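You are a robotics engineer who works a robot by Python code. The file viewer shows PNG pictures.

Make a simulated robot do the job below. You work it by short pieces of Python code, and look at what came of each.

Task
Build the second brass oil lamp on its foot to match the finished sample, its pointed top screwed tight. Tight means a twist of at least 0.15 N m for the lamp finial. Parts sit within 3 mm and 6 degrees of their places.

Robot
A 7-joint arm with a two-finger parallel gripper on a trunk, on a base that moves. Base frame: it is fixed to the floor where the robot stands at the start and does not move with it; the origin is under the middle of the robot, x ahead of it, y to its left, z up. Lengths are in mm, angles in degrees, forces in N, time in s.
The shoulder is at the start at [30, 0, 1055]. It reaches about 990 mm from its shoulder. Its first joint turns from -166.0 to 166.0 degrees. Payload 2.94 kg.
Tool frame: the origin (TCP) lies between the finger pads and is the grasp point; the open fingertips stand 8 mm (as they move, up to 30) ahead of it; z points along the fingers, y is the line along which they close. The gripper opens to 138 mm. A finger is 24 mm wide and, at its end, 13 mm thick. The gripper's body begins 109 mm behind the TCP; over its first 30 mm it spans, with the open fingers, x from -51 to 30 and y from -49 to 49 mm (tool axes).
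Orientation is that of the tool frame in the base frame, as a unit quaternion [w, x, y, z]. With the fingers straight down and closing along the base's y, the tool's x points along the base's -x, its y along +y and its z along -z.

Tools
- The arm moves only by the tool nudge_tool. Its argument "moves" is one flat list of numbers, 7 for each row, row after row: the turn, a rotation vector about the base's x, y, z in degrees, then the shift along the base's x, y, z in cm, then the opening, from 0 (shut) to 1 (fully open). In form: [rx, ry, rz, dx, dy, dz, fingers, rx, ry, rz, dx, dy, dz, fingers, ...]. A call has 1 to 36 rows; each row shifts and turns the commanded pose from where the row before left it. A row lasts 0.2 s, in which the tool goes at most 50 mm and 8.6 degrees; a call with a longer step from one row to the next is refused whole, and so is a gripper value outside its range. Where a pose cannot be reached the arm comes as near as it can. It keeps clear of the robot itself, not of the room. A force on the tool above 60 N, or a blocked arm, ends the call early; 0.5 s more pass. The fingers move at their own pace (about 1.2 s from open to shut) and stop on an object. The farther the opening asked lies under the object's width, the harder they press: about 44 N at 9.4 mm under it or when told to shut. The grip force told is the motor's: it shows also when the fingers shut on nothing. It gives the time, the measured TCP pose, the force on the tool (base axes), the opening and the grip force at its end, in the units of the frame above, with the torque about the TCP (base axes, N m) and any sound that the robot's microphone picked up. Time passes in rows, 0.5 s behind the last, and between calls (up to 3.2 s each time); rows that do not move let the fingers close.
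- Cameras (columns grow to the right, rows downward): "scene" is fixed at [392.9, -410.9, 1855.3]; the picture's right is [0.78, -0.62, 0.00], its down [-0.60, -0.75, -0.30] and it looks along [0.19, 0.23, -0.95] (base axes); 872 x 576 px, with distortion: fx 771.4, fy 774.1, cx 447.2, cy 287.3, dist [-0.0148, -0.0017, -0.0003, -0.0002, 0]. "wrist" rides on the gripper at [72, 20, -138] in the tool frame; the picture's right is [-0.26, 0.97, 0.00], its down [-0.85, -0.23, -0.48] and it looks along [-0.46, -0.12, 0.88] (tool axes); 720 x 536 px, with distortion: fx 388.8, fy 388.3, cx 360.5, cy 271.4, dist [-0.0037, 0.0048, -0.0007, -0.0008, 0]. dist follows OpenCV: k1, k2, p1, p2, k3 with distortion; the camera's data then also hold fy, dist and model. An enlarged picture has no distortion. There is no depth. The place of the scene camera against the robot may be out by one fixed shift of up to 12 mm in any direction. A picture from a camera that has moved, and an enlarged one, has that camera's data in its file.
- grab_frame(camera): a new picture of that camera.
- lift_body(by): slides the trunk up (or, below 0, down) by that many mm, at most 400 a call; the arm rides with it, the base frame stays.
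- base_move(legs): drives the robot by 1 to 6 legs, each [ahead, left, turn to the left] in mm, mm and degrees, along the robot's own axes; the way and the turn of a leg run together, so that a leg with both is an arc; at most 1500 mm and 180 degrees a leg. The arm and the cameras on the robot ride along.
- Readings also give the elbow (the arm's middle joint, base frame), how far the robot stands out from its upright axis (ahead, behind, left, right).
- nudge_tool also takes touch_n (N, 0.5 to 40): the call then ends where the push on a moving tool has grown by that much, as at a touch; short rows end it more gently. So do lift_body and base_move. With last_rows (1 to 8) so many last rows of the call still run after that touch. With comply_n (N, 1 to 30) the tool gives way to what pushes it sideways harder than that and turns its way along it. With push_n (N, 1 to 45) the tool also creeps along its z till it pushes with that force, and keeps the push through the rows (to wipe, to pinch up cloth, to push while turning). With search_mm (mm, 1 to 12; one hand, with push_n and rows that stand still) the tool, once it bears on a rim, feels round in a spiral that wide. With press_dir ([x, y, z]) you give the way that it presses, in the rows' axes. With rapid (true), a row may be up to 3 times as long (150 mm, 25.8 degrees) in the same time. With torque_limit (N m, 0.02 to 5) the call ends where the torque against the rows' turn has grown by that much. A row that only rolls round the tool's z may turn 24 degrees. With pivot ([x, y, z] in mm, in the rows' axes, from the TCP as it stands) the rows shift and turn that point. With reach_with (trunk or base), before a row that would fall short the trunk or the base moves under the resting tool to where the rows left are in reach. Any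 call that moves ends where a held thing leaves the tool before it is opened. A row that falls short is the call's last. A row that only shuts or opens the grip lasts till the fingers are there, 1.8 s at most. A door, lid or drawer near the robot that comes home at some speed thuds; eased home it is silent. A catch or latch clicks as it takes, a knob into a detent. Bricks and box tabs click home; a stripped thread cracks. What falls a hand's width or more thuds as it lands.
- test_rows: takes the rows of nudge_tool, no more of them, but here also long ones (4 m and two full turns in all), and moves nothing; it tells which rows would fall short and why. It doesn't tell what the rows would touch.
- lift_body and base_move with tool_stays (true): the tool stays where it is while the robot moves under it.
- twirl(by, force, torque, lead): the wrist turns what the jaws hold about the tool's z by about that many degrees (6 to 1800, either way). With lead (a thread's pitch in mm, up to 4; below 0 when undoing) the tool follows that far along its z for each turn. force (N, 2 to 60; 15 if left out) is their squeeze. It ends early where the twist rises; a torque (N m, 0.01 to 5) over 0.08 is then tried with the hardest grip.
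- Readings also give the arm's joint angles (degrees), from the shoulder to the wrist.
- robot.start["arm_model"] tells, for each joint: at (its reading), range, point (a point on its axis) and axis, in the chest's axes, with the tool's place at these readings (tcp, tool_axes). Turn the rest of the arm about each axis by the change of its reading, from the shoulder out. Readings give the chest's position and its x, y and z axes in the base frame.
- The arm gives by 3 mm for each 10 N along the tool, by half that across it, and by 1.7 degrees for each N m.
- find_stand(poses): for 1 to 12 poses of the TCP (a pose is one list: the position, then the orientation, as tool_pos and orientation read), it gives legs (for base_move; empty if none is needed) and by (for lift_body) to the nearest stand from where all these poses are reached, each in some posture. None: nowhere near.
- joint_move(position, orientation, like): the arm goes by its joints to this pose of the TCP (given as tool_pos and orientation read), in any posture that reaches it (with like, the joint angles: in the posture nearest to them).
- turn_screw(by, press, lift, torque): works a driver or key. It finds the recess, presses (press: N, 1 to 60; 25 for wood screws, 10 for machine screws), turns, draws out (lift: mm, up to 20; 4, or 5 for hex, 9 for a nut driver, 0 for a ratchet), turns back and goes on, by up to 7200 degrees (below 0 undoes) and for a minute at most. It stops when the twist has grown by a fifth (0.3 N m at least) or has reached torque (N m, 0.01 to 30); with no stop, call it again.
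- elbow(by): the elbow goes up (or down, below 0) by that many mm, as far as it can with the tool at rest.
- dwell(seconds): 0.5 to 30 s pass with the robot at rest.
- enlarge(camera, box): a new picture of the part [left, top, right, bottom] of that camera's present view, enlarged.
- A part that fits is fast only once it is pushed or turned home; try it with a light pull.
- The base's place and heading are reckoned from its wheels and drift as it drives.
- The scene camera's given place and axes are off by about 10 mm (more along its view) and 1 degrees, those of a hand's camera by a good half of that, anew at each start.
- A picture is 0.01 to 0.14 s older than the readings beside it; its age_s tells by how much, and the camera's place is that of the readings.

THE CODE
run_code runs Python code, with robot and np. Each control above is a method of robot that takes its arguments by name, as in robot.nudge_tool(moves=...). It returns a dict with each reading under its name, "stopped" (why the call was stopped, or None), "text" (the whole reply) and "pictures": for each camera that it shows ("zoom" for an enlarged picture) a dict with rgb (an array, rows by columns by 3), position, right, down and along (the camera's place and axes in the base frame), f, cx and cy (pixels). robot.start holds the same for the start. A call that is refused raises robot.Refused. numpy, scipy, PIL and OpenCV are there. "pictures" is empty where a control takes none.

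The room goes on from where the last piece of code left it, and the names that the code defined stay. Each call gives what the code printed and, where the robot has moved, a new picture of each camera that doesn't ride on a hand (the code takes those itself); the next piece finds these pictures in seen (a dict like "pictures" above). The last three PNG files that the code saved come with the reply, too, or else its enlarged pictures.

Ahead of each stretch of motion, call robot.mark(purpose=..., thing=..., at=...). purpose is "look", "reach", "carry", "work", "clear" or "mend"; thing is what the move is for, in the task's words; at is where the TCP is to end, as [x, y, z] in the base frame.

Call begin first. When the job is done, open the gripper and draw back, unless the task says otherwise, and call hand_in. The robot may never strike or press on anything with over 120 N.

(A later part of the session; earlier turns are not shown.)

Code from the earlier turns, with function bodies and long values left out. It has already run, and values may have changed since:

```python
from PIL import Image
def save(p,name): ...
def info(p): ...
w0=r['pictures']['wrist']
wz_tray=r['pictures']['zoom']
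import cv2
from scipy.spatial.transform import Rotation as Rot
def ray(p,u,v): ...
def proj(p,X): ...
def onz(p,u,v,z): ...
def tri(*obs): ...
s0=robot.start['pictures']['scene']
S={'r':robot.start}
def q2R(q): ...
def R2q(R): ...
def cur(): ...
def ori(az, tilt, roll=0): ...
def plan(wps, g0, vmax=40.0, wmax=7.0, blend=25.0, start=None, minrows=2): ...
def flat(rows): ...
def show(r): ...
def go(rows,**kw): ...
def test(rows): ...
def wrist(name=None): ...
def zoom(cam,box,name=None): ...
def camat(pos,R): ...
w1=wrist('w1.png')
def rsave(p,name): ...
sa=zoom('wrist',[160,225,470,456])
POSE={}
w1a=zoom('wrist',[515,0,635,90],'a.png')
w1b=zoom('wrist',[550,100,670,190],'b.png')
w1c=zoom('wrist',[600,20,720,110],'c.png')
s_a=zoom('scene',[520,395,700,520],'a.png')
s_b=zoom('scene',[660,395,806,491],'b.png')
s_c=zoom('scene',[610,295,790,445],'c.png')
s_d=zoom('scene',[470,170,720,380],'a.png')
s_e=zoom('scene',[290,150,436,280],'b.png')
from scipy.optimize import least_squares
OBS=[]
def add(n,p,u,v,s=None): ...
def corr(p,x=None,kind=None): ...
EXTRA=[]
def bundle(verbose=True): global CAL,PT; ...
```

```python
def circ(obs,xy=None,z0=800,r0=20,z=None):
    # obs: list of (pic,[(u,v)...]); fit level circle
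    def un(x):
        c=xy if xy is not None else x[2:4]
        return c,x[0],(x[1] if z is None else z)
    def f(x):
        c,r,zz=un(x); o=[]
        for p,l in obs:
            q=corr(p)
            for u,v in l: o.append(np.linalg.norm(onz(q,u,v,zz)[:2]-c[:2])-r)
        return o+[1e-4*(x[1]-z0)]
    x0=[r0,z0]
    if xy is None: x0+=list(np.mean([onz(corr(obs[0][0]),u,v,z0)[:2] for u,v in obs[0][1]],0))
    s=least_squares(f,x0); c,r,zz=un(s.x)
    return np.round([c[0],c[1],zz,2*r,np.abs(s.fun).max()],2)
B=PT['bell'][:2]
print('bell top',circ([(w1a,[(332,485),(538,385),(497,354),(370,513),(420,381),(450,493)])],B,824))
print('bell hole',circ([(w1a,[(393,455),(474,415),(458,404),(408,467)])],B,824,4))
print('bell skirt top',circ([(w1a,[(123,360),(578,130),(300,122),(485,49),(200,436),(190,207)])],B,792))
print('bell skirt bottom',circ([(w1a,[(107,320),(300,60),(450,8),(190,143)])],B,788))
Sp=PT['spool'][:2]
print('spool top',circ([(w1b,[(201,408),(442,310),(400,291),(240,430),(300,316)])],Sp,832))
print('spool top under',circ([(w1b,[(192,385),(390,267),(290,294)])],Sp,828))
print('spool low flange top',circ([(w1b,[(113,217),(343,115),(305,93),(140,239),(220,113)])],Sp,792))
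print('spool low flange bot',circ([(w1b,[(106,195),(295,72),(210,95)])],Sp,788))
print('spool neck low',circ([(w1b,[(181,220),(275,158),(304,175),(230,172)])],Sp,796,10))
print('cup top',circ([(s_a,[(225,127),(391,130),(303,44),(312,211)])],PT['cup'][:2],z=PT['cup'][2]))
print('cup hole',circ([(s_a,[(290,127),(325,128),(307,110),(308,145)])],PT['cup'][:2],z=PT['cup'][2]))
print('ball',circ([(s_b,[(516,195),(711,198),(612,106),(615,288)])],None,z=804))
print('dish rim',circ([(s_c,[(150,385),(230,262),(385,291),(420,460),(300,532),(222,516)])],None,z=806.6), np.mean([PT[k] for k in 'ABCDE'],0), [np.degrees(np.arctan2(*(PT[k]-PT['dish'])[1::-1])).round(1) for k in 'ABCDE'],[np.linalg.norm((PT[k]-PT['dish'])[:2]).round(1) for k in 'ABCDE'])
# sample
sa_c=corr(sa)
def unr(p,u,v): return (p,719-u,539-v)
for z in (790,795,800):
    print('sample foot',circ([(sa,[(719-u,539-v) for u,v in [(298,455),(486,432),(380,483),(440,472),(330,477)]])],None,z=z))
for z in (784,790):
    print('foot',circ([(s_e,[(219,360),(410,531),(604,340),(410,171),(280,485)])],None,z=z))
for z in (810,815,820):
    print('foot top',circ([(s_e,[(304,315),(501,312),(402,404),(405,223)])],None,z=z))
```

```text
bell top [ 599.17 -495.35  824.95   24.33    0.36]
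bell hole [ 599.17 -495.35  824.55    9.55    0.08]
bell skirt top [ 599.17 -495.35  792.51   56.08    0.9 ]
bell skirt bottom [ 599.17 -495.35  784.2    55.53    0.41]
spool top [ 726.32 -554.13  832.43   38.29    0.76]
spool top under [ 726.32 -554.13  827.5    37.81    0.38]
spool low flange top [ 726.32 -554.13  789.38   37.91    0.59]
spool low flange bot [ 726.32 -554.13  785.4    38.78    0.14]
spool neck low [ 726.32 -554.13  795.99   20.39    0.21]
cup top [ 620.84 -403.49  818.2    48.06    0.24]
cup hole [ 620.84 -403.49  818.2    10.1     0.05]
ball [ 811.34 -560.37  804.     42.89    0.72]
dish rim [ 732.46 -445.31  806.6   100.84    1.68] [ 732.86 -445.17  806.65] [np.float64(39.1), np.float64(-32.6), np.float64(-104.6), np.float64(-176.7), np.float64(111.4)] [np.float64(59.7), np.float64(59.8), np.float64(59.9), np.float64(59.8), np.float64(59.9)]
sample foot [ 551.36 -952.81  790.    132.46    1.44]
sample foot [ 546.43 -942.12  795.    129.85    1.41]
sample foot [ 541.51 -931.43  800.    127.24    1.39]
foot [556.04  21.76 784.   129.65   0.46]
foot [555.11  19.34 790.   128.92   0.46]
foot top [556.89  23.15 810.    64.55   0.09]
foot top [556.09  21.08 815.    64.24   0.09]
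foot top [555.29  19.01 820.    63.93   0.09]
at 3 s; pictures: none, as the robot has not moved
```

```python
sc0=corr(s0); cw0=corr(w0); cw1=corr(w1)
print('counter front',[onz(sc0,u,v,782) for u,v in [(203,133),(300,287),(494,574)]],[onz(cw0,u,v,782) for u,v in [(0,367),(360,305),(719,247)]])
print('counter back',[onz(corr(s_c),u,v,782) for u,v in [(512,0),(700,225),(871,428)]], onz(sc0,470,2,782))
print('finial base',circ([(s_c,[(350,130),(385,165),(360,153),(358,105),(410,158)])],None,z=785))
for z in (835,845,855,865): print(z,onz(corr(s_c),447,76,z))
print('green tray',tri((sc0,378,407),(cw0,451,183)),tri((sc0,465,540),(cw0,333,206)))
print('shelf post',[ (z,onz(cw0,565,150,z)) for z in (100,200,300)],[ (z,onz(cw0,682,184,z)) for z in (400,500,600)])
print('wood shelf corner',tri((sc0,733,513),(corr(wz_tray),80,369),(cw1,521,158)), [onz(sc0,751,497,z) for z in (850,870,890)],[onz(sc0,868,411,z) for z in (850,870,890)])
print('wood top',tri((corr(sa),719-293,539-277),(corr(sa),719-293,539-277.1)) if 0 else '')
zoom('scene',[690,380,872,576],'a.png'); zoom('scene',[600,0,872,300],'b.png'); zoom('wrist',[440,110,680,290],'c.png');
def profile(p,pts,xy,zs):
    q=corr(p); return [(z,round(float(2*min(np.linalg.norm(onz(q,u,v,z)[:2]-xy) for u,v in pts)),1)) for z in zs]
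print(profile(w1a,[(522,350),(518,335),(517,310),(517,285),(519,264),(530,245),(550,215),(568,180)],B,range(824,790,-3)))
print(profile(w1a,[(332,478),(322,466),(305,453),(285,441),(268,433),(240,435)],B,range(824,790,-3)))
```

```text
counter front [array([461.57, 302.34, 782.  ]), array([435.86,   0.45, 782.  ]), array([ 408.77, -478.95,  782.  ])] [array([ 369.67, -874.86,  782.  ]), array([ 405.37, -332.  ,  782.  ]), array([441.3 , 121.56, 782.  ])]
counter back [array([ 908.36, -389.44,  782.  ]), array([ 901.22, -494.86,  782.  ]), array([ 895.45, -586.  ,  782.  ])] [942.11 232.69 782.  ]
finial base [ 834.2  -396.67  785.     26.78    0.18]
835 [ 844.46 -396.34  835.  ]
845 [ 839.99 -396.46  845.  ]
855 [ 835.53 -396.58  855.  ]
865 [ 831.06 -396.69  865.  ]
green tray (array([439.16, -90.07, 145.24]), [2.8, 2.8]) (array([ 416.37, -428.86,  137.76]), [2.7, 2.7])
shelf post [(100, array([443.92, 243.43, 100.  ])), (200, array([418.74, 199.59, 200.  ])), (300, array([393.56, 155.75, 300.  ]))] [(400, array([505.38, 347.2 , 400.  ])), (500, array([463.88, 275.34, 500.  ])), (600, array([422.39, 203.48, 600.  ]))]
wood shelf corner (array([ 705.38, -622.56,  781.15]), [4.4, 2.7, 1.8]) [array([ 718.73, -605.61,  850.  ]), array([ 712.17, -601.67,  870.  ]), array([ 705.6 , -597.74,  890.  ])] [array([ 915.82, -624.4 ,  850.  ]), array([ 905.32, -620.09,  870.  ]), array([ 894.83, -615.78,  890.  ])]
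wood top 
[(824, 25.2), (821, 23.7), (818, 24.5), (815, 26.5), (812, 28.2), (809, 30.2), (806, 32.8), (803, 36.0), (800, 40.5), (797, 45.9), (794, 51.4), (791, 57.4)]
[(824, 24.0), (821, 23.3), (818, 24.3), (815, 26.3), (812, 28.5), (809, 30.7), (806, 33.5), (803, 36.9), (800, 41.6), (797, 47.1), (794, 52.7), (791, 58.5)]
at 3 s; pictures: a.png, b.png, c.png
```

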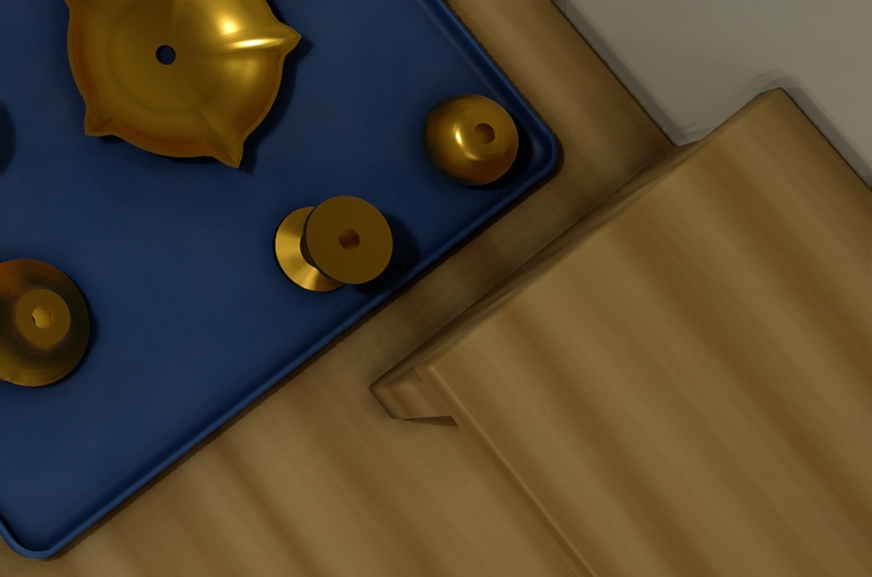

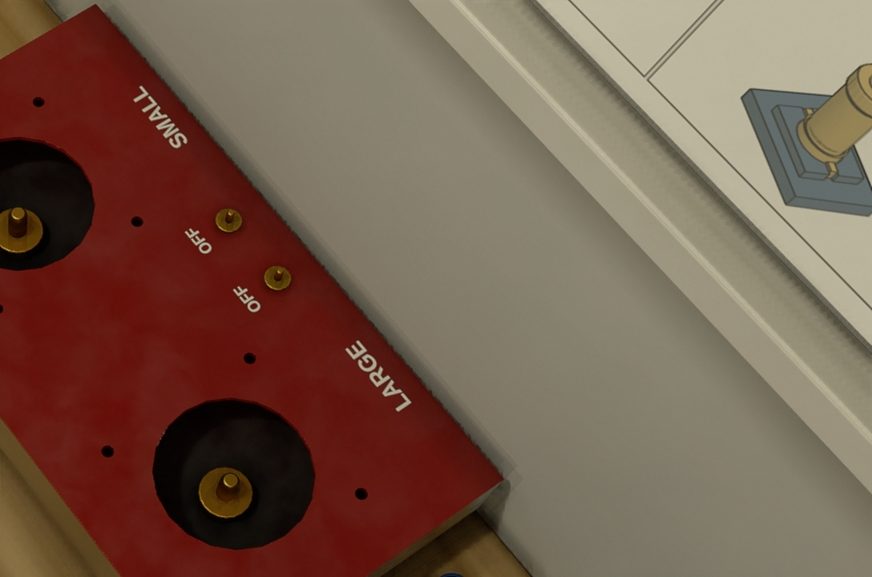

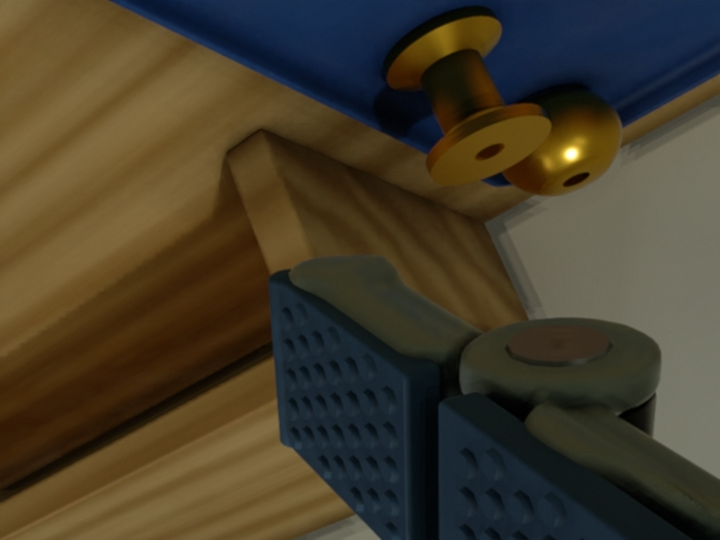

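```python
for z in (50,100,150):
    print(z,'wheel L',onz(sc0,203,385,z),onz(sc0,172,349,z),'wheel R',onz(sc0,284,503,z),onz(sc0,262,467,z),'| w0',onz(cw0,432,100,z),onz(cw0,580,60,z))
for z in (100,130,160): print('low shelf edge',z,onz(cw0,565,153,z),onz(cw0,333,204,z),onz(cw0,145,240,z))
for z in (400,450,500): print('mid shelf edge',z,onz(cw0,682,184,z),onz(cw0,340,245,z),onz(cw0,42,304,z))
nw=np.array([0.998,-0.065,0]); pw=np.array([908,-389,782.])
def onwall(p,u,v,off=0):
    o,d=ray(p,u,v); return o+d*((pw-o)@nw-off)/(d@nw)
print('ledge inner',onwall(sc0,712,0),onwall(sc0,871,170))
for off in (0,20,40,60): print('ledge outer',off,onwall(sc0,662,0,off),onwall(sc0,871,226,off))
def P7(p,R): return [float(x) for x in p]+R2q(R)
poses=[P7([834,-397,835],ori(0,0)),P7([556,22,1060],ori(30,0)),P7([795,-548,825],ori(-35,35)),P7([545,12,865],ori(35,35))]
print(robot.find_stand(poses=poses)['text'])
print(robot.find_stand(poses=poses[:1])['text'])
print(robot.find_stand(poses=[P7([834,-397,835],ori(0,6))])['text'])
```

```text
50 wheel L [147.54 223.21  50.  ] [136.28 343.05  50.  ] wheel R [ 145.19 -117.08   50.  ] [150.84 -20.44  50.  ] | w0 [221.6  -83.75  50.  ] [230.2 316.6  50. ]
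100 wheel L [154.26 205.69 100.  ] [143.31 322.2  100.  ] wheel R [ 151.98 -125.15  100.  ] [157.46 -31.2  100.  ] | w0 [218.88 -91.   100.  ] [227.13 292.53 100.  ]
150 wheel L [160.98 188.17 150.  ] [150.34 301.36 150.  ] wheel R [ 158.76 -133.23  150.  ] [164.09 -41.96 150.  ] | w0 [216.16 -98.25 150.  ] [224.05 268.46 150.  ]
low shelf edge 100 [452.21 242.98 100.  ] [ 420.88 -430.67  100.  ] [  376.66 -1033.64   100.  ]
low shelf edge 130 [444.44 229.84 130.  ] [ 413.93 -426.07  130.  ] [  370.87 -1013.18   130.  ]
low shelf edge 160 [436.67 216.7  160.  ] [ 406.99 -421.48  160.  ] [ 365.09 -992.71  160.  ]
mid shelf edge 400 [505.38 347.2  400.  ] [ 447.84 -397.54  400.  ] [  405.13 -1162.8    400.  ]
mid shelf edge 450 [484.63 311.27 450.  ] [ 430.52 -389.13  450.  ] [  390.35 -1108.82   450.  ]
mid shelf edge 500 [463.88 275.34 500.  ] [ 413.2  -380.72  500.  ] [  375.58 -1054.84   500.  ]
ledge inner [ 922.44 -167.3  1198.08] [ 907.45 -397.46 1195.93]
ledge outer 0 [ 926.07 -111.52 1139.94] [ 904.78 -438.4  1140.07]
ledge outer 20 [ 905.28 -123.03 1167.56] [ 884.82 -437.23 1167.69]
ledge outer 40 [ 884.49 -134.53 1195.19] [ 864.85 -436.07 1195.31]
ledge outer 60 [ 863.7  -146.04 1222.81] [ 844.89 -434.9  1222.93]
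legs: None
by: None
legs: None
by: None
legs: None
by: None
at 3 s; pictures: scene
```

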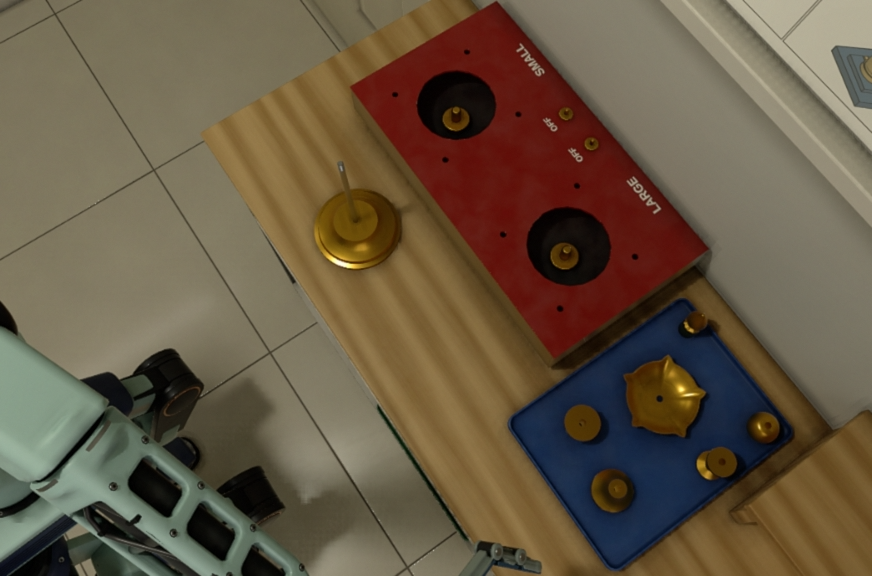

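```python
for t in (10,15,20,25,30,35): print(t,robot.find_stand(poses=[P7([834,-397,835],ori(0,t))])['text'].replace('\n',' '))
print('ball',robot.find_stand(poses=poses[2:3])['text'],'rod',robot.find_stand(poses=poses[1:2])['text'],'all',robot.find_stand(poses=poses[1:])['text'])
AM=robot.start['arm_model']
AP=np.array(AM['point']);AX=np.array(AM['axis']);AX/=np.linalg.norm(AX,axis=1)[:,None];Q0=np.array(AM['at']);RNG=np.array(AM['range'])
T0=np.array(AM['tool_axes']).T
def fk(q):
    R=np.eye(3);t=np.zeros(3);pts=[]
    for i in range(7):
        pts.append(R@AP[i]+t)
        Ri=Rot.from_rotvec(AX[i]*np.radians(q[i]-Q0[i])).as_matrix()
        t=t+R@(AP[i]-Ri@AP[i]);R=R@Ri
    return R@np.array(AM['tcp'])+t,R@T0,np.array(pts)
q=S['r']['joint angles'];p,R,pts=fk(q);print(p+S['r']['chest position'],R2q(Rot.from_matrix(R)),pts+S['r']['chest position'])
for e in (2,10,20,30,40,60,90):
    qq=Q0.copy();qq[3]=e;print(e,np.linalg.norm(fk(qq)[2][5]-AP[1]))
```

```text
10 legs: None by: None
15 legs: [[75.0, -300.0, 0.0]] by: 0.0
20 legs: [[75.0, -300.0, 0.0]] by: 0.0
25 legs: [[75.0, -300.0, 0.0]] by: 0.0
30 legs: [[75.0, -300.0, 0.0]] by: 0.0
35 legs: [[75.0, -300.0, 0.0]] by: 0.0
ball legs: [[75.0, -375.0, 0.0]]
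by: 0.0 rod legs: []
by: 100.0 all legs: [[75.0, -225.0, 0.0]]
by: 0.0
[ 382.15 -530.68  990.23] [0.32606127780797833, 0.38030106785098355, 0.8528239845280734, -0.14746658034717713] [[  29.8     0.4   914.9 ]
 [  29.8     0.4  1054.9 ]
 [  75.35  -19.19 1150.84]
 [ 191.29  -95.83 1363.87]
 [ 225.06 -201.6  1326.66]
 [ 261.46 -394.76 1192.58]
 [ 292.5  -429.82 1140.55]]
2 711.0643736251144
10 713.2401282779049
20 711.0746794429845
30 703.4986153604659
40 690.5696303154
60 649.0867712587359
90 550.4539957660637
at 3 s; pictures: scene
```

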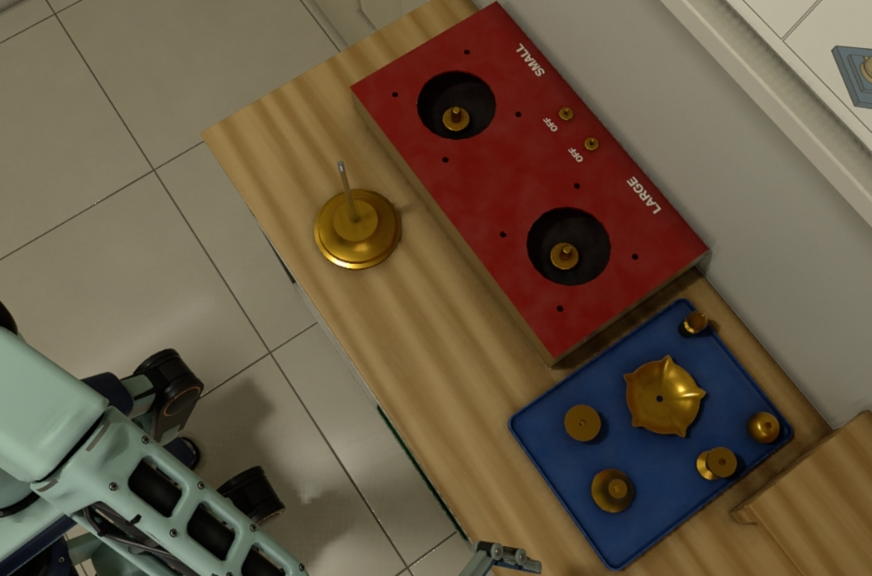

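```python
fL=zoom('wrist',[100,275,260,394],'a.png'); fR=zoom('wrist',[490,185,650,304],'b.png')
def totool(p,pose):
    t,R=pose; M=R.as_matrix(); q=dict(p)
    q['position']=M.T@(np.array(p['position'])-t)
    for k in ('right','down','along'): q[k]=M.T@np.array(p[k])
    return q
ct=totool(w1,POSE['w1']); print({k:np.round(ct[k],4).tolist() for k in ('position','right','down','along')})
for p,n in ((fL,'a.png'),(fR,'b.png')):
    q=totool(corr(p),POSE['w1']); im=np.clip(np.array(p['rgb']).astype(float)*2,0,255).astype('uint8')
    for y in (-69.15,69.15):
        for x in (-12,12):
            for z in (8,-8,-18,-28):
                u,v=proj(q,[x,y,z])[0]
                if abs(u)<2000: cv2.circle(im,(int(u),int(v)),3,(255,0,0),-1)
    Image.fromarray(im).save(n)
```

```text
{'position': [71.7023, 19.1146, -138.1278], 'right': [-0.2619, 0.9652, 0.0006], 'down': [-0.8489, -0.23, -0.4757], 'along': [-0.4591, -0.1251, 0.8796]}
at 3 s; pictures: a.png, b.png
```

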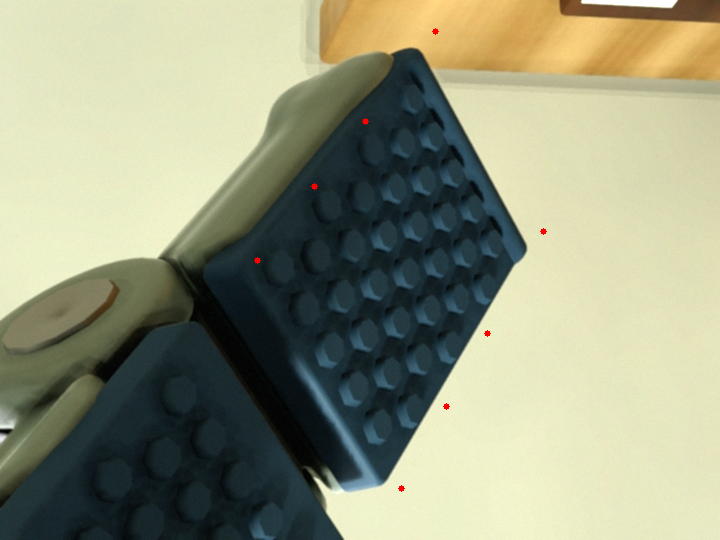

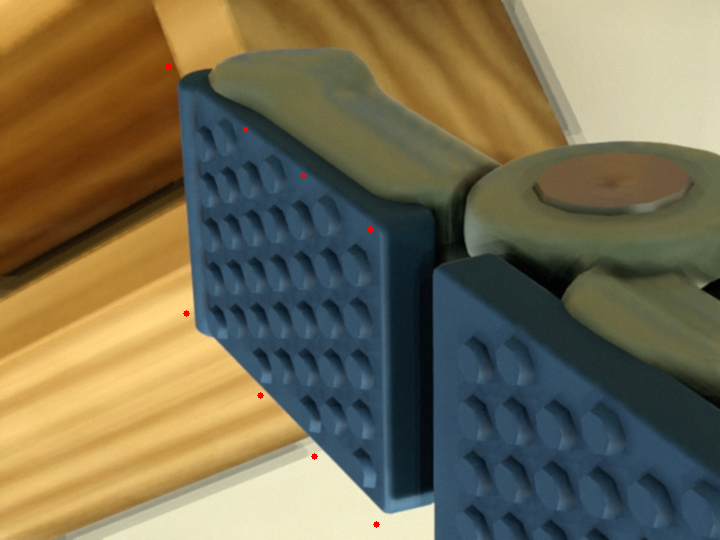

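```python
def tcp_for(Xw,R,pt): return np.array(Xw,float)-R.apply(pt)
Rb=ori(-17,33)
pg=tcp_for([599.2,-495.4,816.5],Rb,[6,0,29]); 
ph=pg+Rb.apply([0,0,-50])+[0,0,35]
print(pg,ph)
rows=plan([(ph,Rb,0.5)],1); test(rows)
robot.mark(purpose='reach',thing='bell-shaped lamp part',at=[float(x) for x in pg])
r=go(rows); print(r['elbow'],r['stands out'])
w2=wrist('w2.png'); POSE['w2']=cur()
```

```text
[ 588.91 -492.25  844.09] [ 562.87 -484.29  921.02]
7 rows: every row is in reach
{'stopped': None, 'clock': 4.8, 'tool_pos': [563.7, -485.7, 919.6], 'orientation': [0.28, 0.141, 0.949, -0.04], 'ft_force': [0.1, -0.7, 0.1], 'torque': [0.0, 0.04, 0.0], 'width': 69.2, 'finger_force': 0.2, 'joint angles': [26.2, 49.0, -37.9, 76.7, 65.5, 48.2, -70.5], 'trunk travel left (down, up)': [-275.0, 179.0]}
[280.3, -143.6, 1270.8] [601.0, 283.0, 283.0, 539.0]
at 5 s; pictures: scene, w2.png
```

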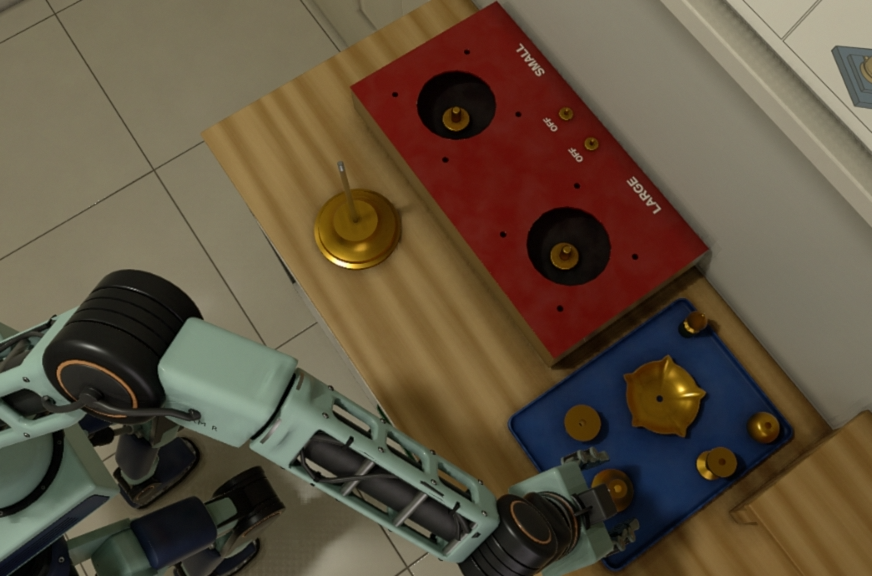

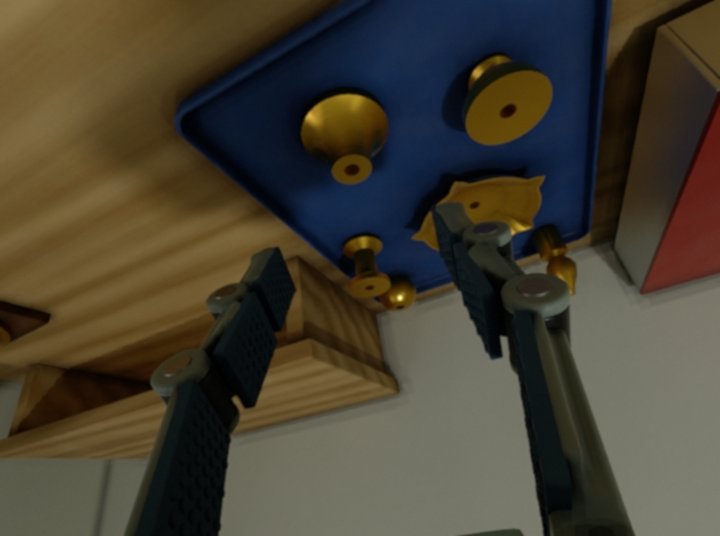

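```python
w2a=zoom('wrist',[285,85,425,189],'a.png'); w2b=zoom('wrist',[430,45,570,149],'b.png'); w2c=zoom('wrist',[310,225,440,322],'c.png')
```

```text
at 5 s; pictures: a.png, b.png, c.png
```

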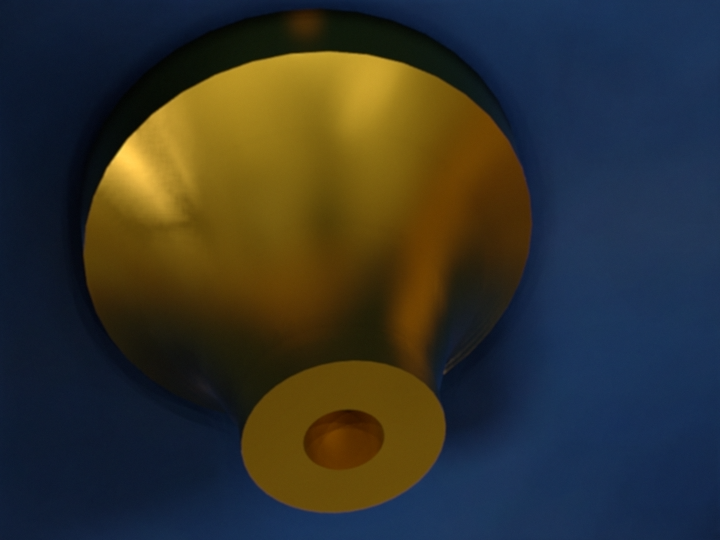

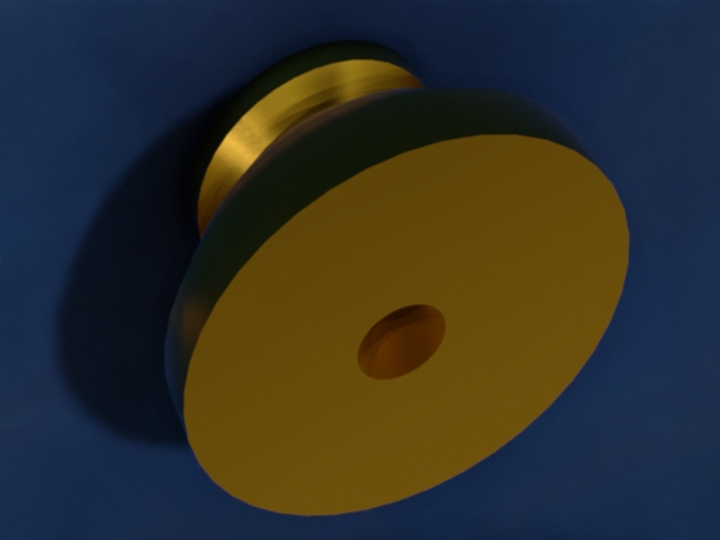

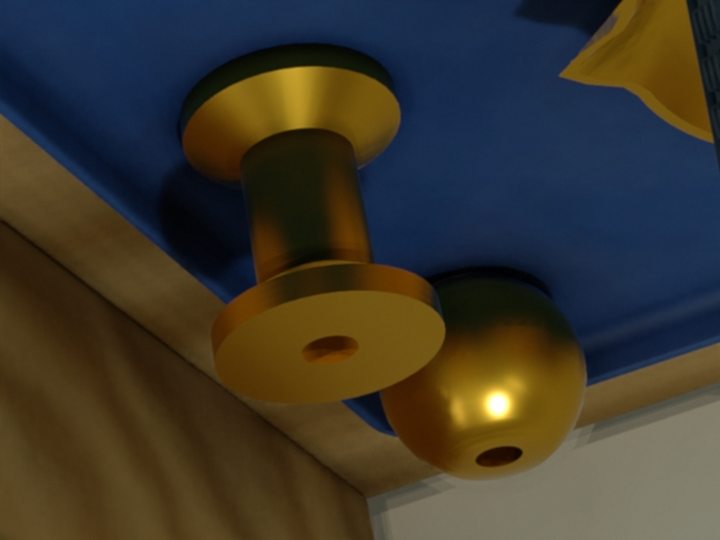

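```python
w2d=zoom('wrist',[400,160,560,279],'a.png'); w2e=zoom('wrist',[490,210,610,299],'b.png'); w2f=zoom('wrist',[190,240,350,359])
Image.fromarray(np.clip(np.array(w2f['rgb']).astype(float)*2.5,0,255).astype('uint8')).save('c.png')
```

```text
at 5 s; pictures: a.png, b.png, c.png
```

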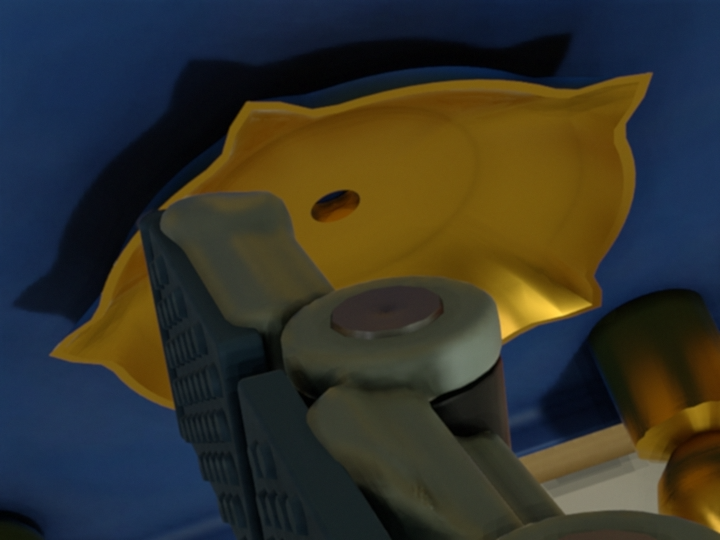

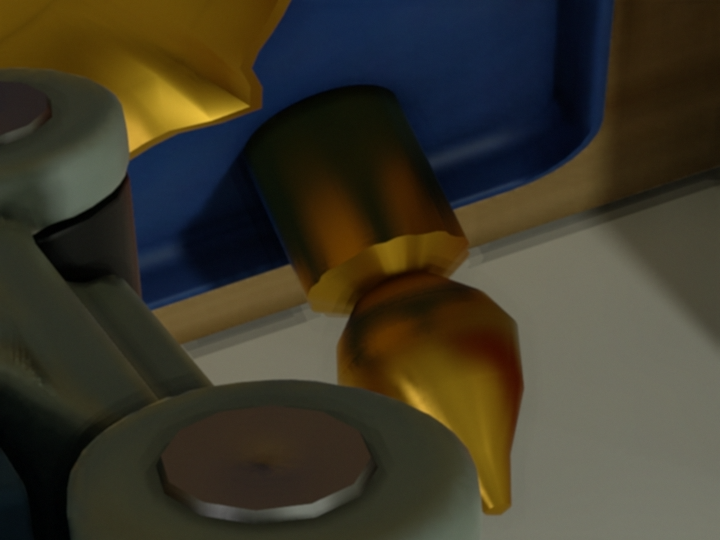

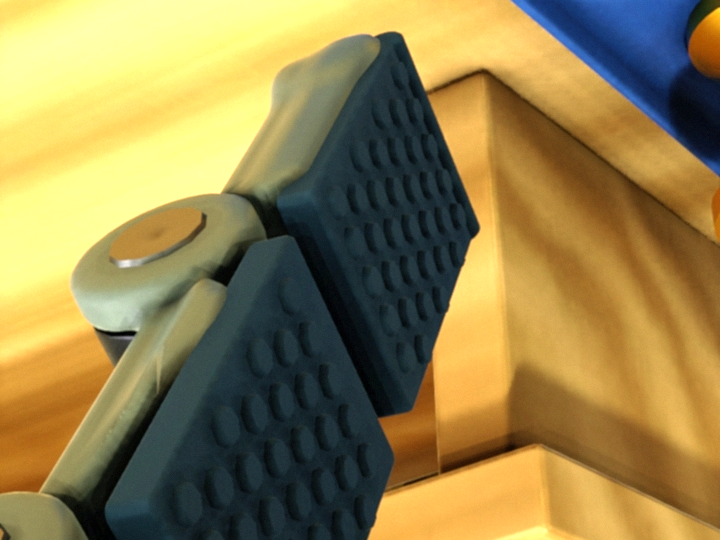

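```python
for n,o in [('bell',(w2a,344,439)),('cup',(w2b,401.5,342)),('spool',(w2c,330.5,349.5)),('ball',(w2c,499,456)),('C',(w2c,558,75)),('dish',(w2d,335.5,205.5)),('D',(w2d,246,101)),('E',(w2d,653,72)),('A',(w2d,601,306)),('fin',(w2e,497,509)),('fin',(s_c,448,75))]: add(n,*o)
def onx(q,u,v,x):
    o,d=ray(q,u,v); return o+d*(x-o[0])/d[0]
def fingers(x,P=None,pr=False):
    c=lambda p,k: totool(corr(p,x,'w'),POSE[k])
    out=[]
    # tip corners, open
    def caps(xc): return [onx(c(fL,'w1'),60,316,xc),onx(c(fR,'w1'),612,183,xc),onx(c(w2f,'w2'),157,238,xc),onx(c(w2d,'w2'),386,311,xc)]
    a=caps(14); da=(a[1][1]-a[0][1])-(a[3][1]-a[2][1])
    b=caps(10); db=(b[1][1]-b[0][1])-(b[3][1]-b[2][1])
    xc=14+(69.1-da)*(10-14)/(db-da); a=caps(xc)
    out+=[(a[0][1]+a[1][1])/.6,(a[2][1]+a[3][1])/.6,(a[0][2]-a[1][2])/.6,(a[2][2]-a[3][2])/.6]
    t=[onx(c(fL,'w1'),420,50,11.5),onx(c(fR,'w1'),179,80,11.5),onx(c(fL,'w1'),526,250,-11.5),onx(c(fR,'w1'),196,328,-11.5),onx(c(w2f,'w2'),401,35,11.5),onx(c(w2f,'w2'),479,228,-11.5),onx(c(w2d,'w2'),139,219,11.5)]
    out+=[(np.mean([k[2] for k in t[:4]])-7.5)/1.5,(t[1][1]-t[0][1]+t[3][1]-t[2][1]-2*139)/5]
    if pr: print(xc,np.array(a),np.array(t),out)
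    return out
bundle(); fingers(CAL,pr=True)
EXTRA[:]=[fingers]
bundle(); fingers(CAL,pr=True)
```

```text
cost 12.675044303134943 cal [-1.06  4.56  3.4   0.94 -0.35 -0.05  1.03 -1.01  1.81  0.66 -0.38 -0.03] 
sd [6.2  6.34 2.48 0.33 0.34 0.17 2.14 2.32 1.96 0.11 0.11 0.11]
A [ 777.2  -407.88  808.3 ] [1.83 2.13 3.73] [[-0.2, -0.4], [0.4, 0.2], [-0.6, -0.2]]
B [ 780.95 -477.61  808.24] [1.9  2.26 3.73] [[-0.5, -1.1], [-0.8, 0.7], [-0.5, -0.4]]
C [ 715.64 -503.29  808.18] [1.66 2.32 3.71] [[0.4, 0.5], [-1.3, -0.5], [0.0, -0.2], [1.0, 0.1]]
D [ 671.27 -448.94  808.03] [1.46 2.15 3.72] [[0.5, 1.3], [-1.3, -0.8], [0.8, -0.1], [0.4, 0.3]]
E [ 709.27 -389.78  808.24] [1.55 2.06 3.72] [[-0.3, -0.3], [0.3, 0.3], [-0.4, -0.1]]
ball [ 809.08 -560.17  822.31] [2.05 2.51 3.65] [[0.3, -0.2], [0.0, -0.1], [-0.4, 0.1]]
bell [ 597.64 -495.45  825.8 ] [1.29 2.29 3.61] [[0.9, -0.3], [-0.6, 0.6], [-0.4, -0.4], [0.1, 0.0]]
cup [ 619.42 -403.84  819.85] [1.32 2.04 3.68] [[0.2, 0.7], [0.0, -0.0], [-0.1, -0.2]]
dish [ 730.9  -445.53  792.21] [1.73 2.17 3.81] [[0.1, -0.3], [0.1, 0.2], [-0.1, -0.1], [-0.2, -0.0]]
fin [ 832.28 -397.76  860.  ] [1.96 2.13 3.58] [[0.5, -0.2], [0.6, 0.6]]
h1 [ 688.95 -271.49  856.53] [1.61 1.91 3.7 ] [[0.0, 0.2], [0.5, 0.3]]
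h2 [ 697.06 -141.07  856.55] [1.75 1.92 3.71] [[0.0, 0.1], [0.2, 0.1]]
h3 [ 826.32 -149.68  856.59] [2.14 2.02 3.7 ] [[-0.0, -0.2], [-0.6, -0.4]]
jet [ 757.56 -210.38  841.87] [1.89 1.96 3.87] [[0.1, 0.1], [0.4, -0.0]]
spool [ 724.19 -554.03  834.07] [1.68 2.45 3.58] [[0.6, 0.0], [-0.2, 0.0], [-0.1, -0.1], [-0.2, 0.2]]
11.698536735517592 [[ 11.7  -86.25 -28.66]
 [ 11.7   83.48 -28.89]
 [ 11.7  -51.23  -7.32]
 [ 11.7   49.4   -7.33]] [[ 11.5  -70.36   5.74]
 [ 11.5   68.7    5.63]
 [-11.5  -69.87   4.52]
 [-11.5   68.1    4.25]
 [ 11.5  -35.72  26.56]
 [-11.5  -35.3   25.24]
 [ 11.5   35.07  27.09]] [np.float64(-4.624254374383649), np.float64(-3.052486989566473), np.float64(0.3841691719044368), np.float64(0.027034574078328433), np.float64(-1.6455944644597622), np.float64(-0.19425861907736816)]
cost 13.823946310533294 cal [-1.91  4.13  3.54  0.95 -0.37 -0.11  1.75 -2.01  1.65  0.68 -0.34 -0.08] 
sd [6.16 6.13 2.49 0.33 0.34 0.15 0.41 0.69 0.95 0.1  0.1  0.07]
A [ 777.31 -406.46  807.41] [1.68 0.82 1.37] [[-0.2, -0.4], [0.4, 0.2], [-0.5, -0.2]]
B [ 781.11 -476.27  807.33] [1.72 0.88 1.37] [[-0.5, -1.0], [-0.8, 0.6], [-0.4, -0.3]]
C [ 715.79 -502.02  807.31] [1.52 0.86 1.35] [[0.4, 0.5], [-1.2, -0.5], [-0.0, -0.2], [1.0, 0.1]]
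D [ 671.32 -447.7   807.18] [1.38 0.74 1.34] [[0.6, 1.4], [-1.4, -0.7], [0.9, -0.3], [0.3, 0.4]]
E [ 709.3  -388.43  807.36] [1.46 0.73 1.35] [[-0.3, -0.2], [0.3, 0.2], [-0.3, -0.1]]
ball [ 809.4  -558.84  821.38] [1.81 1.05 1.4 ] [[0.3, 0.0], [-0.0, -0.1], [-0.4, -0.0]]
bell [ 597.59 -494.24  825.12] [1.24 0.75 1.3 ] [[1.0, -0.1], [-0.8, 0.5], [-0.6, -0.4], [0.3, 0.1]]
cup [ 619.39 -402.6   819.01] [1.28 0.63 1.35] [[0.1, 0.7], [0.1, 0.0], [-0.1, -0.3]]
dish [ 731.   -444.24  791.32] [1.61 0.8  1.43] [[0.1, -0.3], [0.3, 0.1], [0.0, -0.0], [-0.3, 0.0]]
fin [ 832.45 -396.27  859.11] [1.75 0.85 1.32] [[0.5, -0.2], [0.6, 0.6]]
h1 [ 688.81 -270.05  855.78] [1.55 0.77 1.73] [[0.0, 0.2], [0.5, 0.3]]
h2 [ 696.81 -139.5   855.79] [1.69 0.98 1.74] [[-0.0, 0.0], [0.1, 0.1]]
h3 [ 826.19 -147.99  855.84] [2.04 1.05 1.74] [[-0.1, -0.3], [-0.7, -0.4]]
jet [ 757.44 -208.81  841.09] [1.82 0.92 2.01] [[0.1, 0.1], [0.3, -0.0]]
spool [ 724.39 -552.76  833.23] [1.53 0.94 1.29] [[0.8, -0.0], [-0.3, 0.2], [-0.2, -0.2], [-0.1, 0.1]]
12.402967850905195 [[ 12.4  -85.1  -28.39]
 [ 12.4   84.64 -28.34]
 [ 12.4  -50.16  -7.  ]
 [ 12.4   50.49  -6.81]] [[ 11.5  -70.32   7.69]
 [ 11.5   70.41   7.89]
 [-11.5  -69.52   6.02]
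 [-11.5   69.65   5.96]
 [ 11.5  -35.31  28.82]
 [-11.5  -34.69  26.97]
 [ 11.5   36.31  29.54]] [np.float64(-0.7698527450142242), np.float64(0.5433380722046621), np.float64(-0.07784781296862775), np.float64(-0.3082234388400688), np.float64(-0.4060098128127881), np.float64(0.378408680472603)]
at 5 s; pictures: none, as the robot has not moved
```

```python
robot.mark(purpose='reach',thing='bell-shaped lamp part',at=[587.,-491.,843.])
r=show(robot.base_move(legs=[[68,-320,0]],tool_stays=True)); print(r['text'])
w3=wrist('w3.png'); POSE['w3']=cur()
```

```text
{'stopped': None, 'clock': 12.2, 'tool_pos': [565.2, -487.4, 920.5], 'orientation': [0.281, 0.14, 0.949, -0.039], 'ft_force': [0.3, -0.8, -0.3], 'torque': [0.03, 0.0, 0.02], 'width': 69.2, 'finger_force': 0.1, 'joint angles': [-11.5, 13.3, -35.2, 130.7, 63.3, 11.2, -63.7], 'trunk travel left (down, up)': [-275.0, 178.0]}
clock: 12.2
tool_pos: [565.2, -487.4, 920.5]
orientation: [0.281, 0.14, 0.949, -0.039]
ft_force: [0.3, -0.8, -0.3]
torque: [0.03, 0.0, 0.02]
width: 69.2
finger_force: 0.1
joint angles: [-11.5, 13.3, -35.2, 130.7, 63.3, 11.2, -63.7]
elbow: [213.4, -321.5, 1396.6]
trunk travel left (down, up): [-275.0, 178.0]
robot x, y, heading: [69.6, -322.0, 0.1]
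stands out: [533.0, 283.0, 283.0, 283.0]
chest position: [70.4, -324.6, 1055.0]
chest axes: [[1.0, 0.003, 0.0], [-0.003, 1.0, 0.0001], [0.0, -0.0001, 1.0]]
at 12 s; pictures: scene, w3.png
```

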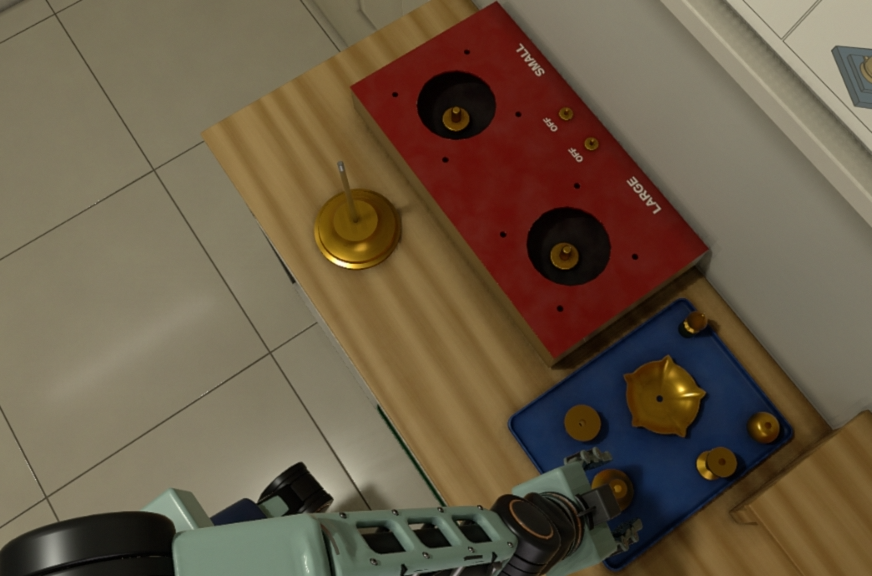

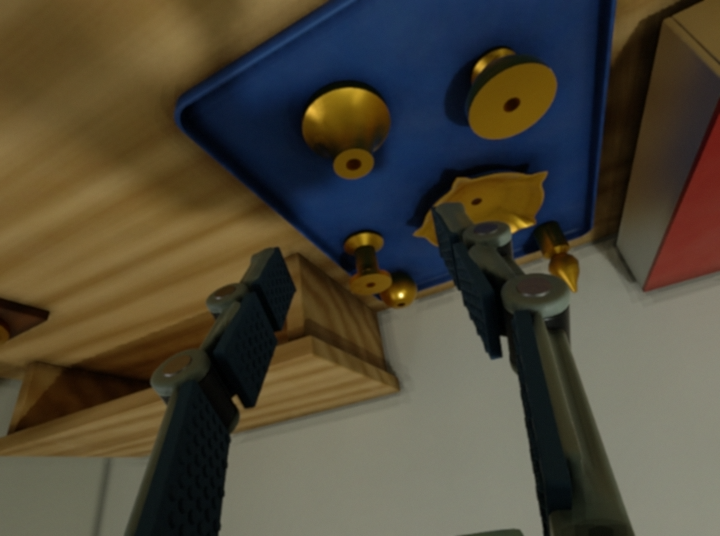

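```python
w3a=zoom('wrist',[285,80,425,184],'a.png'); w3b=zoom('wrist',[435,40,575,144],'b.png'); w3c=zoom('wrist',[310,222,440,319],'c.png')
```

```text
at 12 s; pictures: a.png, b.png, c.png
```

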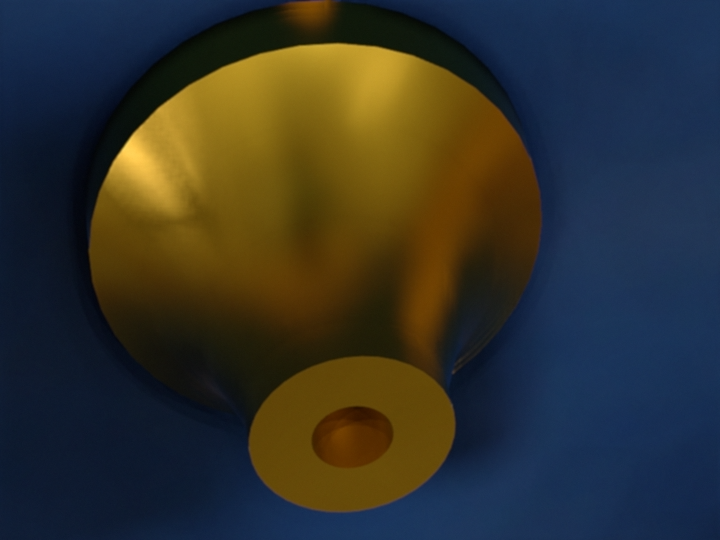

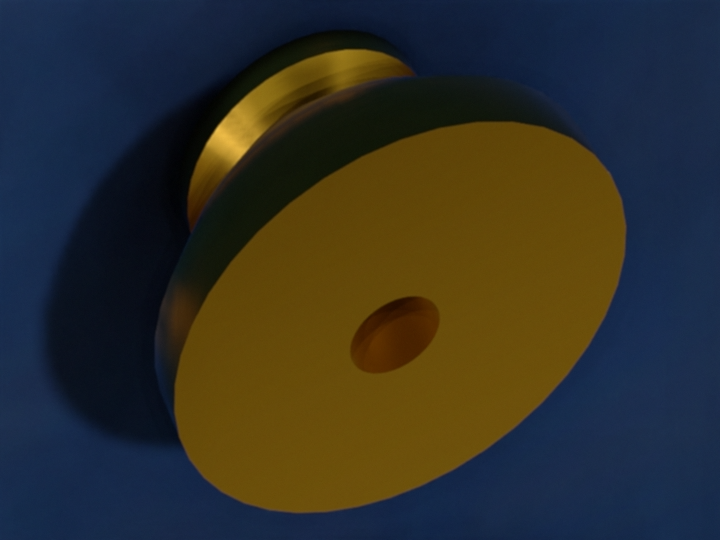

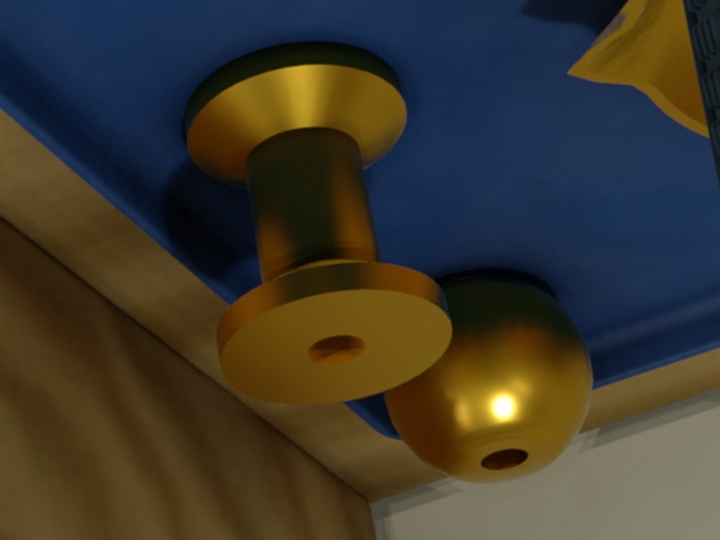

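```python
w3d=zoom('wrist',[400,155,560,274],'a.png'); w3e=zoom('wrist',[495,210,615,299],'b.png')
```

```text
at 12 s; pictures: a.png, b.png
```

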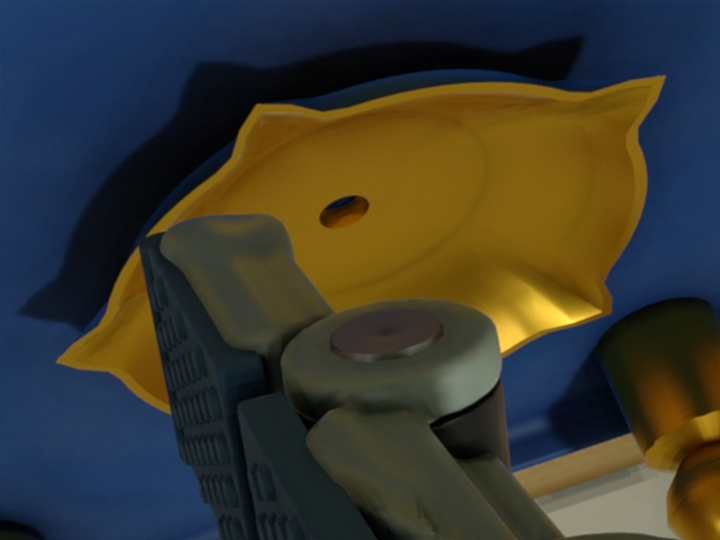

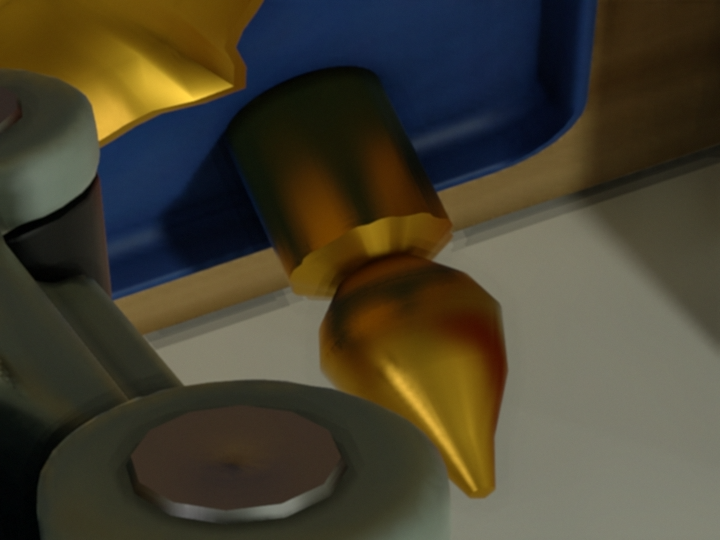

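```python
O3=[('bell',w3a,352.5,437),('cup',w3b,395,334.5),('spool',w3c,336,349.5),('ball',w3c,504.5,459),('C',w3c,566,73),('dish',w3d,344.5,211.5),('D',w3d,257,103),('E',w3d,665,75),('A',w3d,611,314),('fin',w3e,481,493)]
def drift(d,X):
    c=np.array([650,-450,820.]); return Rot.from_rotvec(np.radians([d[4],d[5],d[3]])).apply(np.array(X)-c)+c+d[:3]
def f(d): return np.r_[np.concatenate([(proj(corr(p),drift(d,PT[n]))[0]-[u,v])/1.2 for n,p,u,v in O3]),d[2]/1.,d[4]/.1,d[5]/.1]
s=least_squares(f,np.zeros(6)); DR=s.x; print(DR,s.fun)
PN={n:drift(DR,X) for n,X in PT.items()}
for n in ('bell','spool','ball','cup','dish','fin'): print(n,PN[n])
ft=circ([(s_e,[(304,315),(501,312),(402,404),(405,223)])],None,z=814); print(ft)
fb=circ([(s_e,[(219,360),(410,531),(604,340),(410,171),(280,485)])],None,z=786); print(fb)
for z in (990,1000,1010): print(z,onz(corr(s_e),334.5,58,z))
print(drift(DR,ft[:3]))
```

```text
[-0.27  0.35 -0.68  0.07  0.03 -0.06] [ 0.   -0.19  0.03  0.13 -0.18  0.26 -0.91 -0.08  1.03 -0.06 -0.54  0.07 -0.58  0.84  0.81  0.02 -0.5  -0.49  0.46 -0.45 -0.68  0.27 -0.6 ]
bell [ 597.37 -493.96  824.36]
spool [ 724.23 -552.33  832.58]
ball [ 809.26 -558.31  820.82]
cup [ 619.07 -402.29  818.32]
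dish [ 730.76 -443.78  790.73]
fin [ 832.08 -395.73  858.65]
[555.57  22.43 814.    64.36   0.07]
[555.05  22.03 786.   129.5    0.51]
990 [558.07  22.62 990.  ]
1000 [ 556.11   17.57 1000.  ]
1010 [ 554.15   12.52 1010.  ]
[554.75  22.67 813.45]
at 12 s; pictures: none, as the robot has not moved
```

```python
W=138.3
def still(g,n=1): return np.array([[0,0,0,0,0,0,g]]*n,float)
pg=tcp_for([597.4,-494.0,815.8],Rb,[6,0,27.3]); print(pg)
rows=plan([(pg+Rb.apply([0,0,-20])+[0,0,5],Rb,52/W),(pg,Rb,46/W)],.5,vmax=25)
robot.mark(purpose='reach',thing='bell-shaped lamp part',at=[float(x) for x in pg])
r=go(rows)
w4=wrist('w4.png'); POSE['w4']=cur(); w4a=zoom('wrist',[270,130,470,279],'a.png')
```

```text
[ 587.99 -491.12  841.96]
{'stopped': None, 'clock': 14.2, 'tool_pos': [589.7, -491.5, 842.4], 'orientation': [0.284, 0.139, 0.948, -0.041], 'ft_force': [0.5, -0.4, 0.9], 'torque': [-0.03, 0.02, 0.0], 'width': 45.6, 'finger_force': 0.0, 'joint angles': [-4.9, 27.7, -28.3, 128.7, 120.6, 14.8, -117.4], 'trunk travel left (down, up)': [-275.0, 178.0]}
at 14 s; pictures: scene, w4.png, a.png
```

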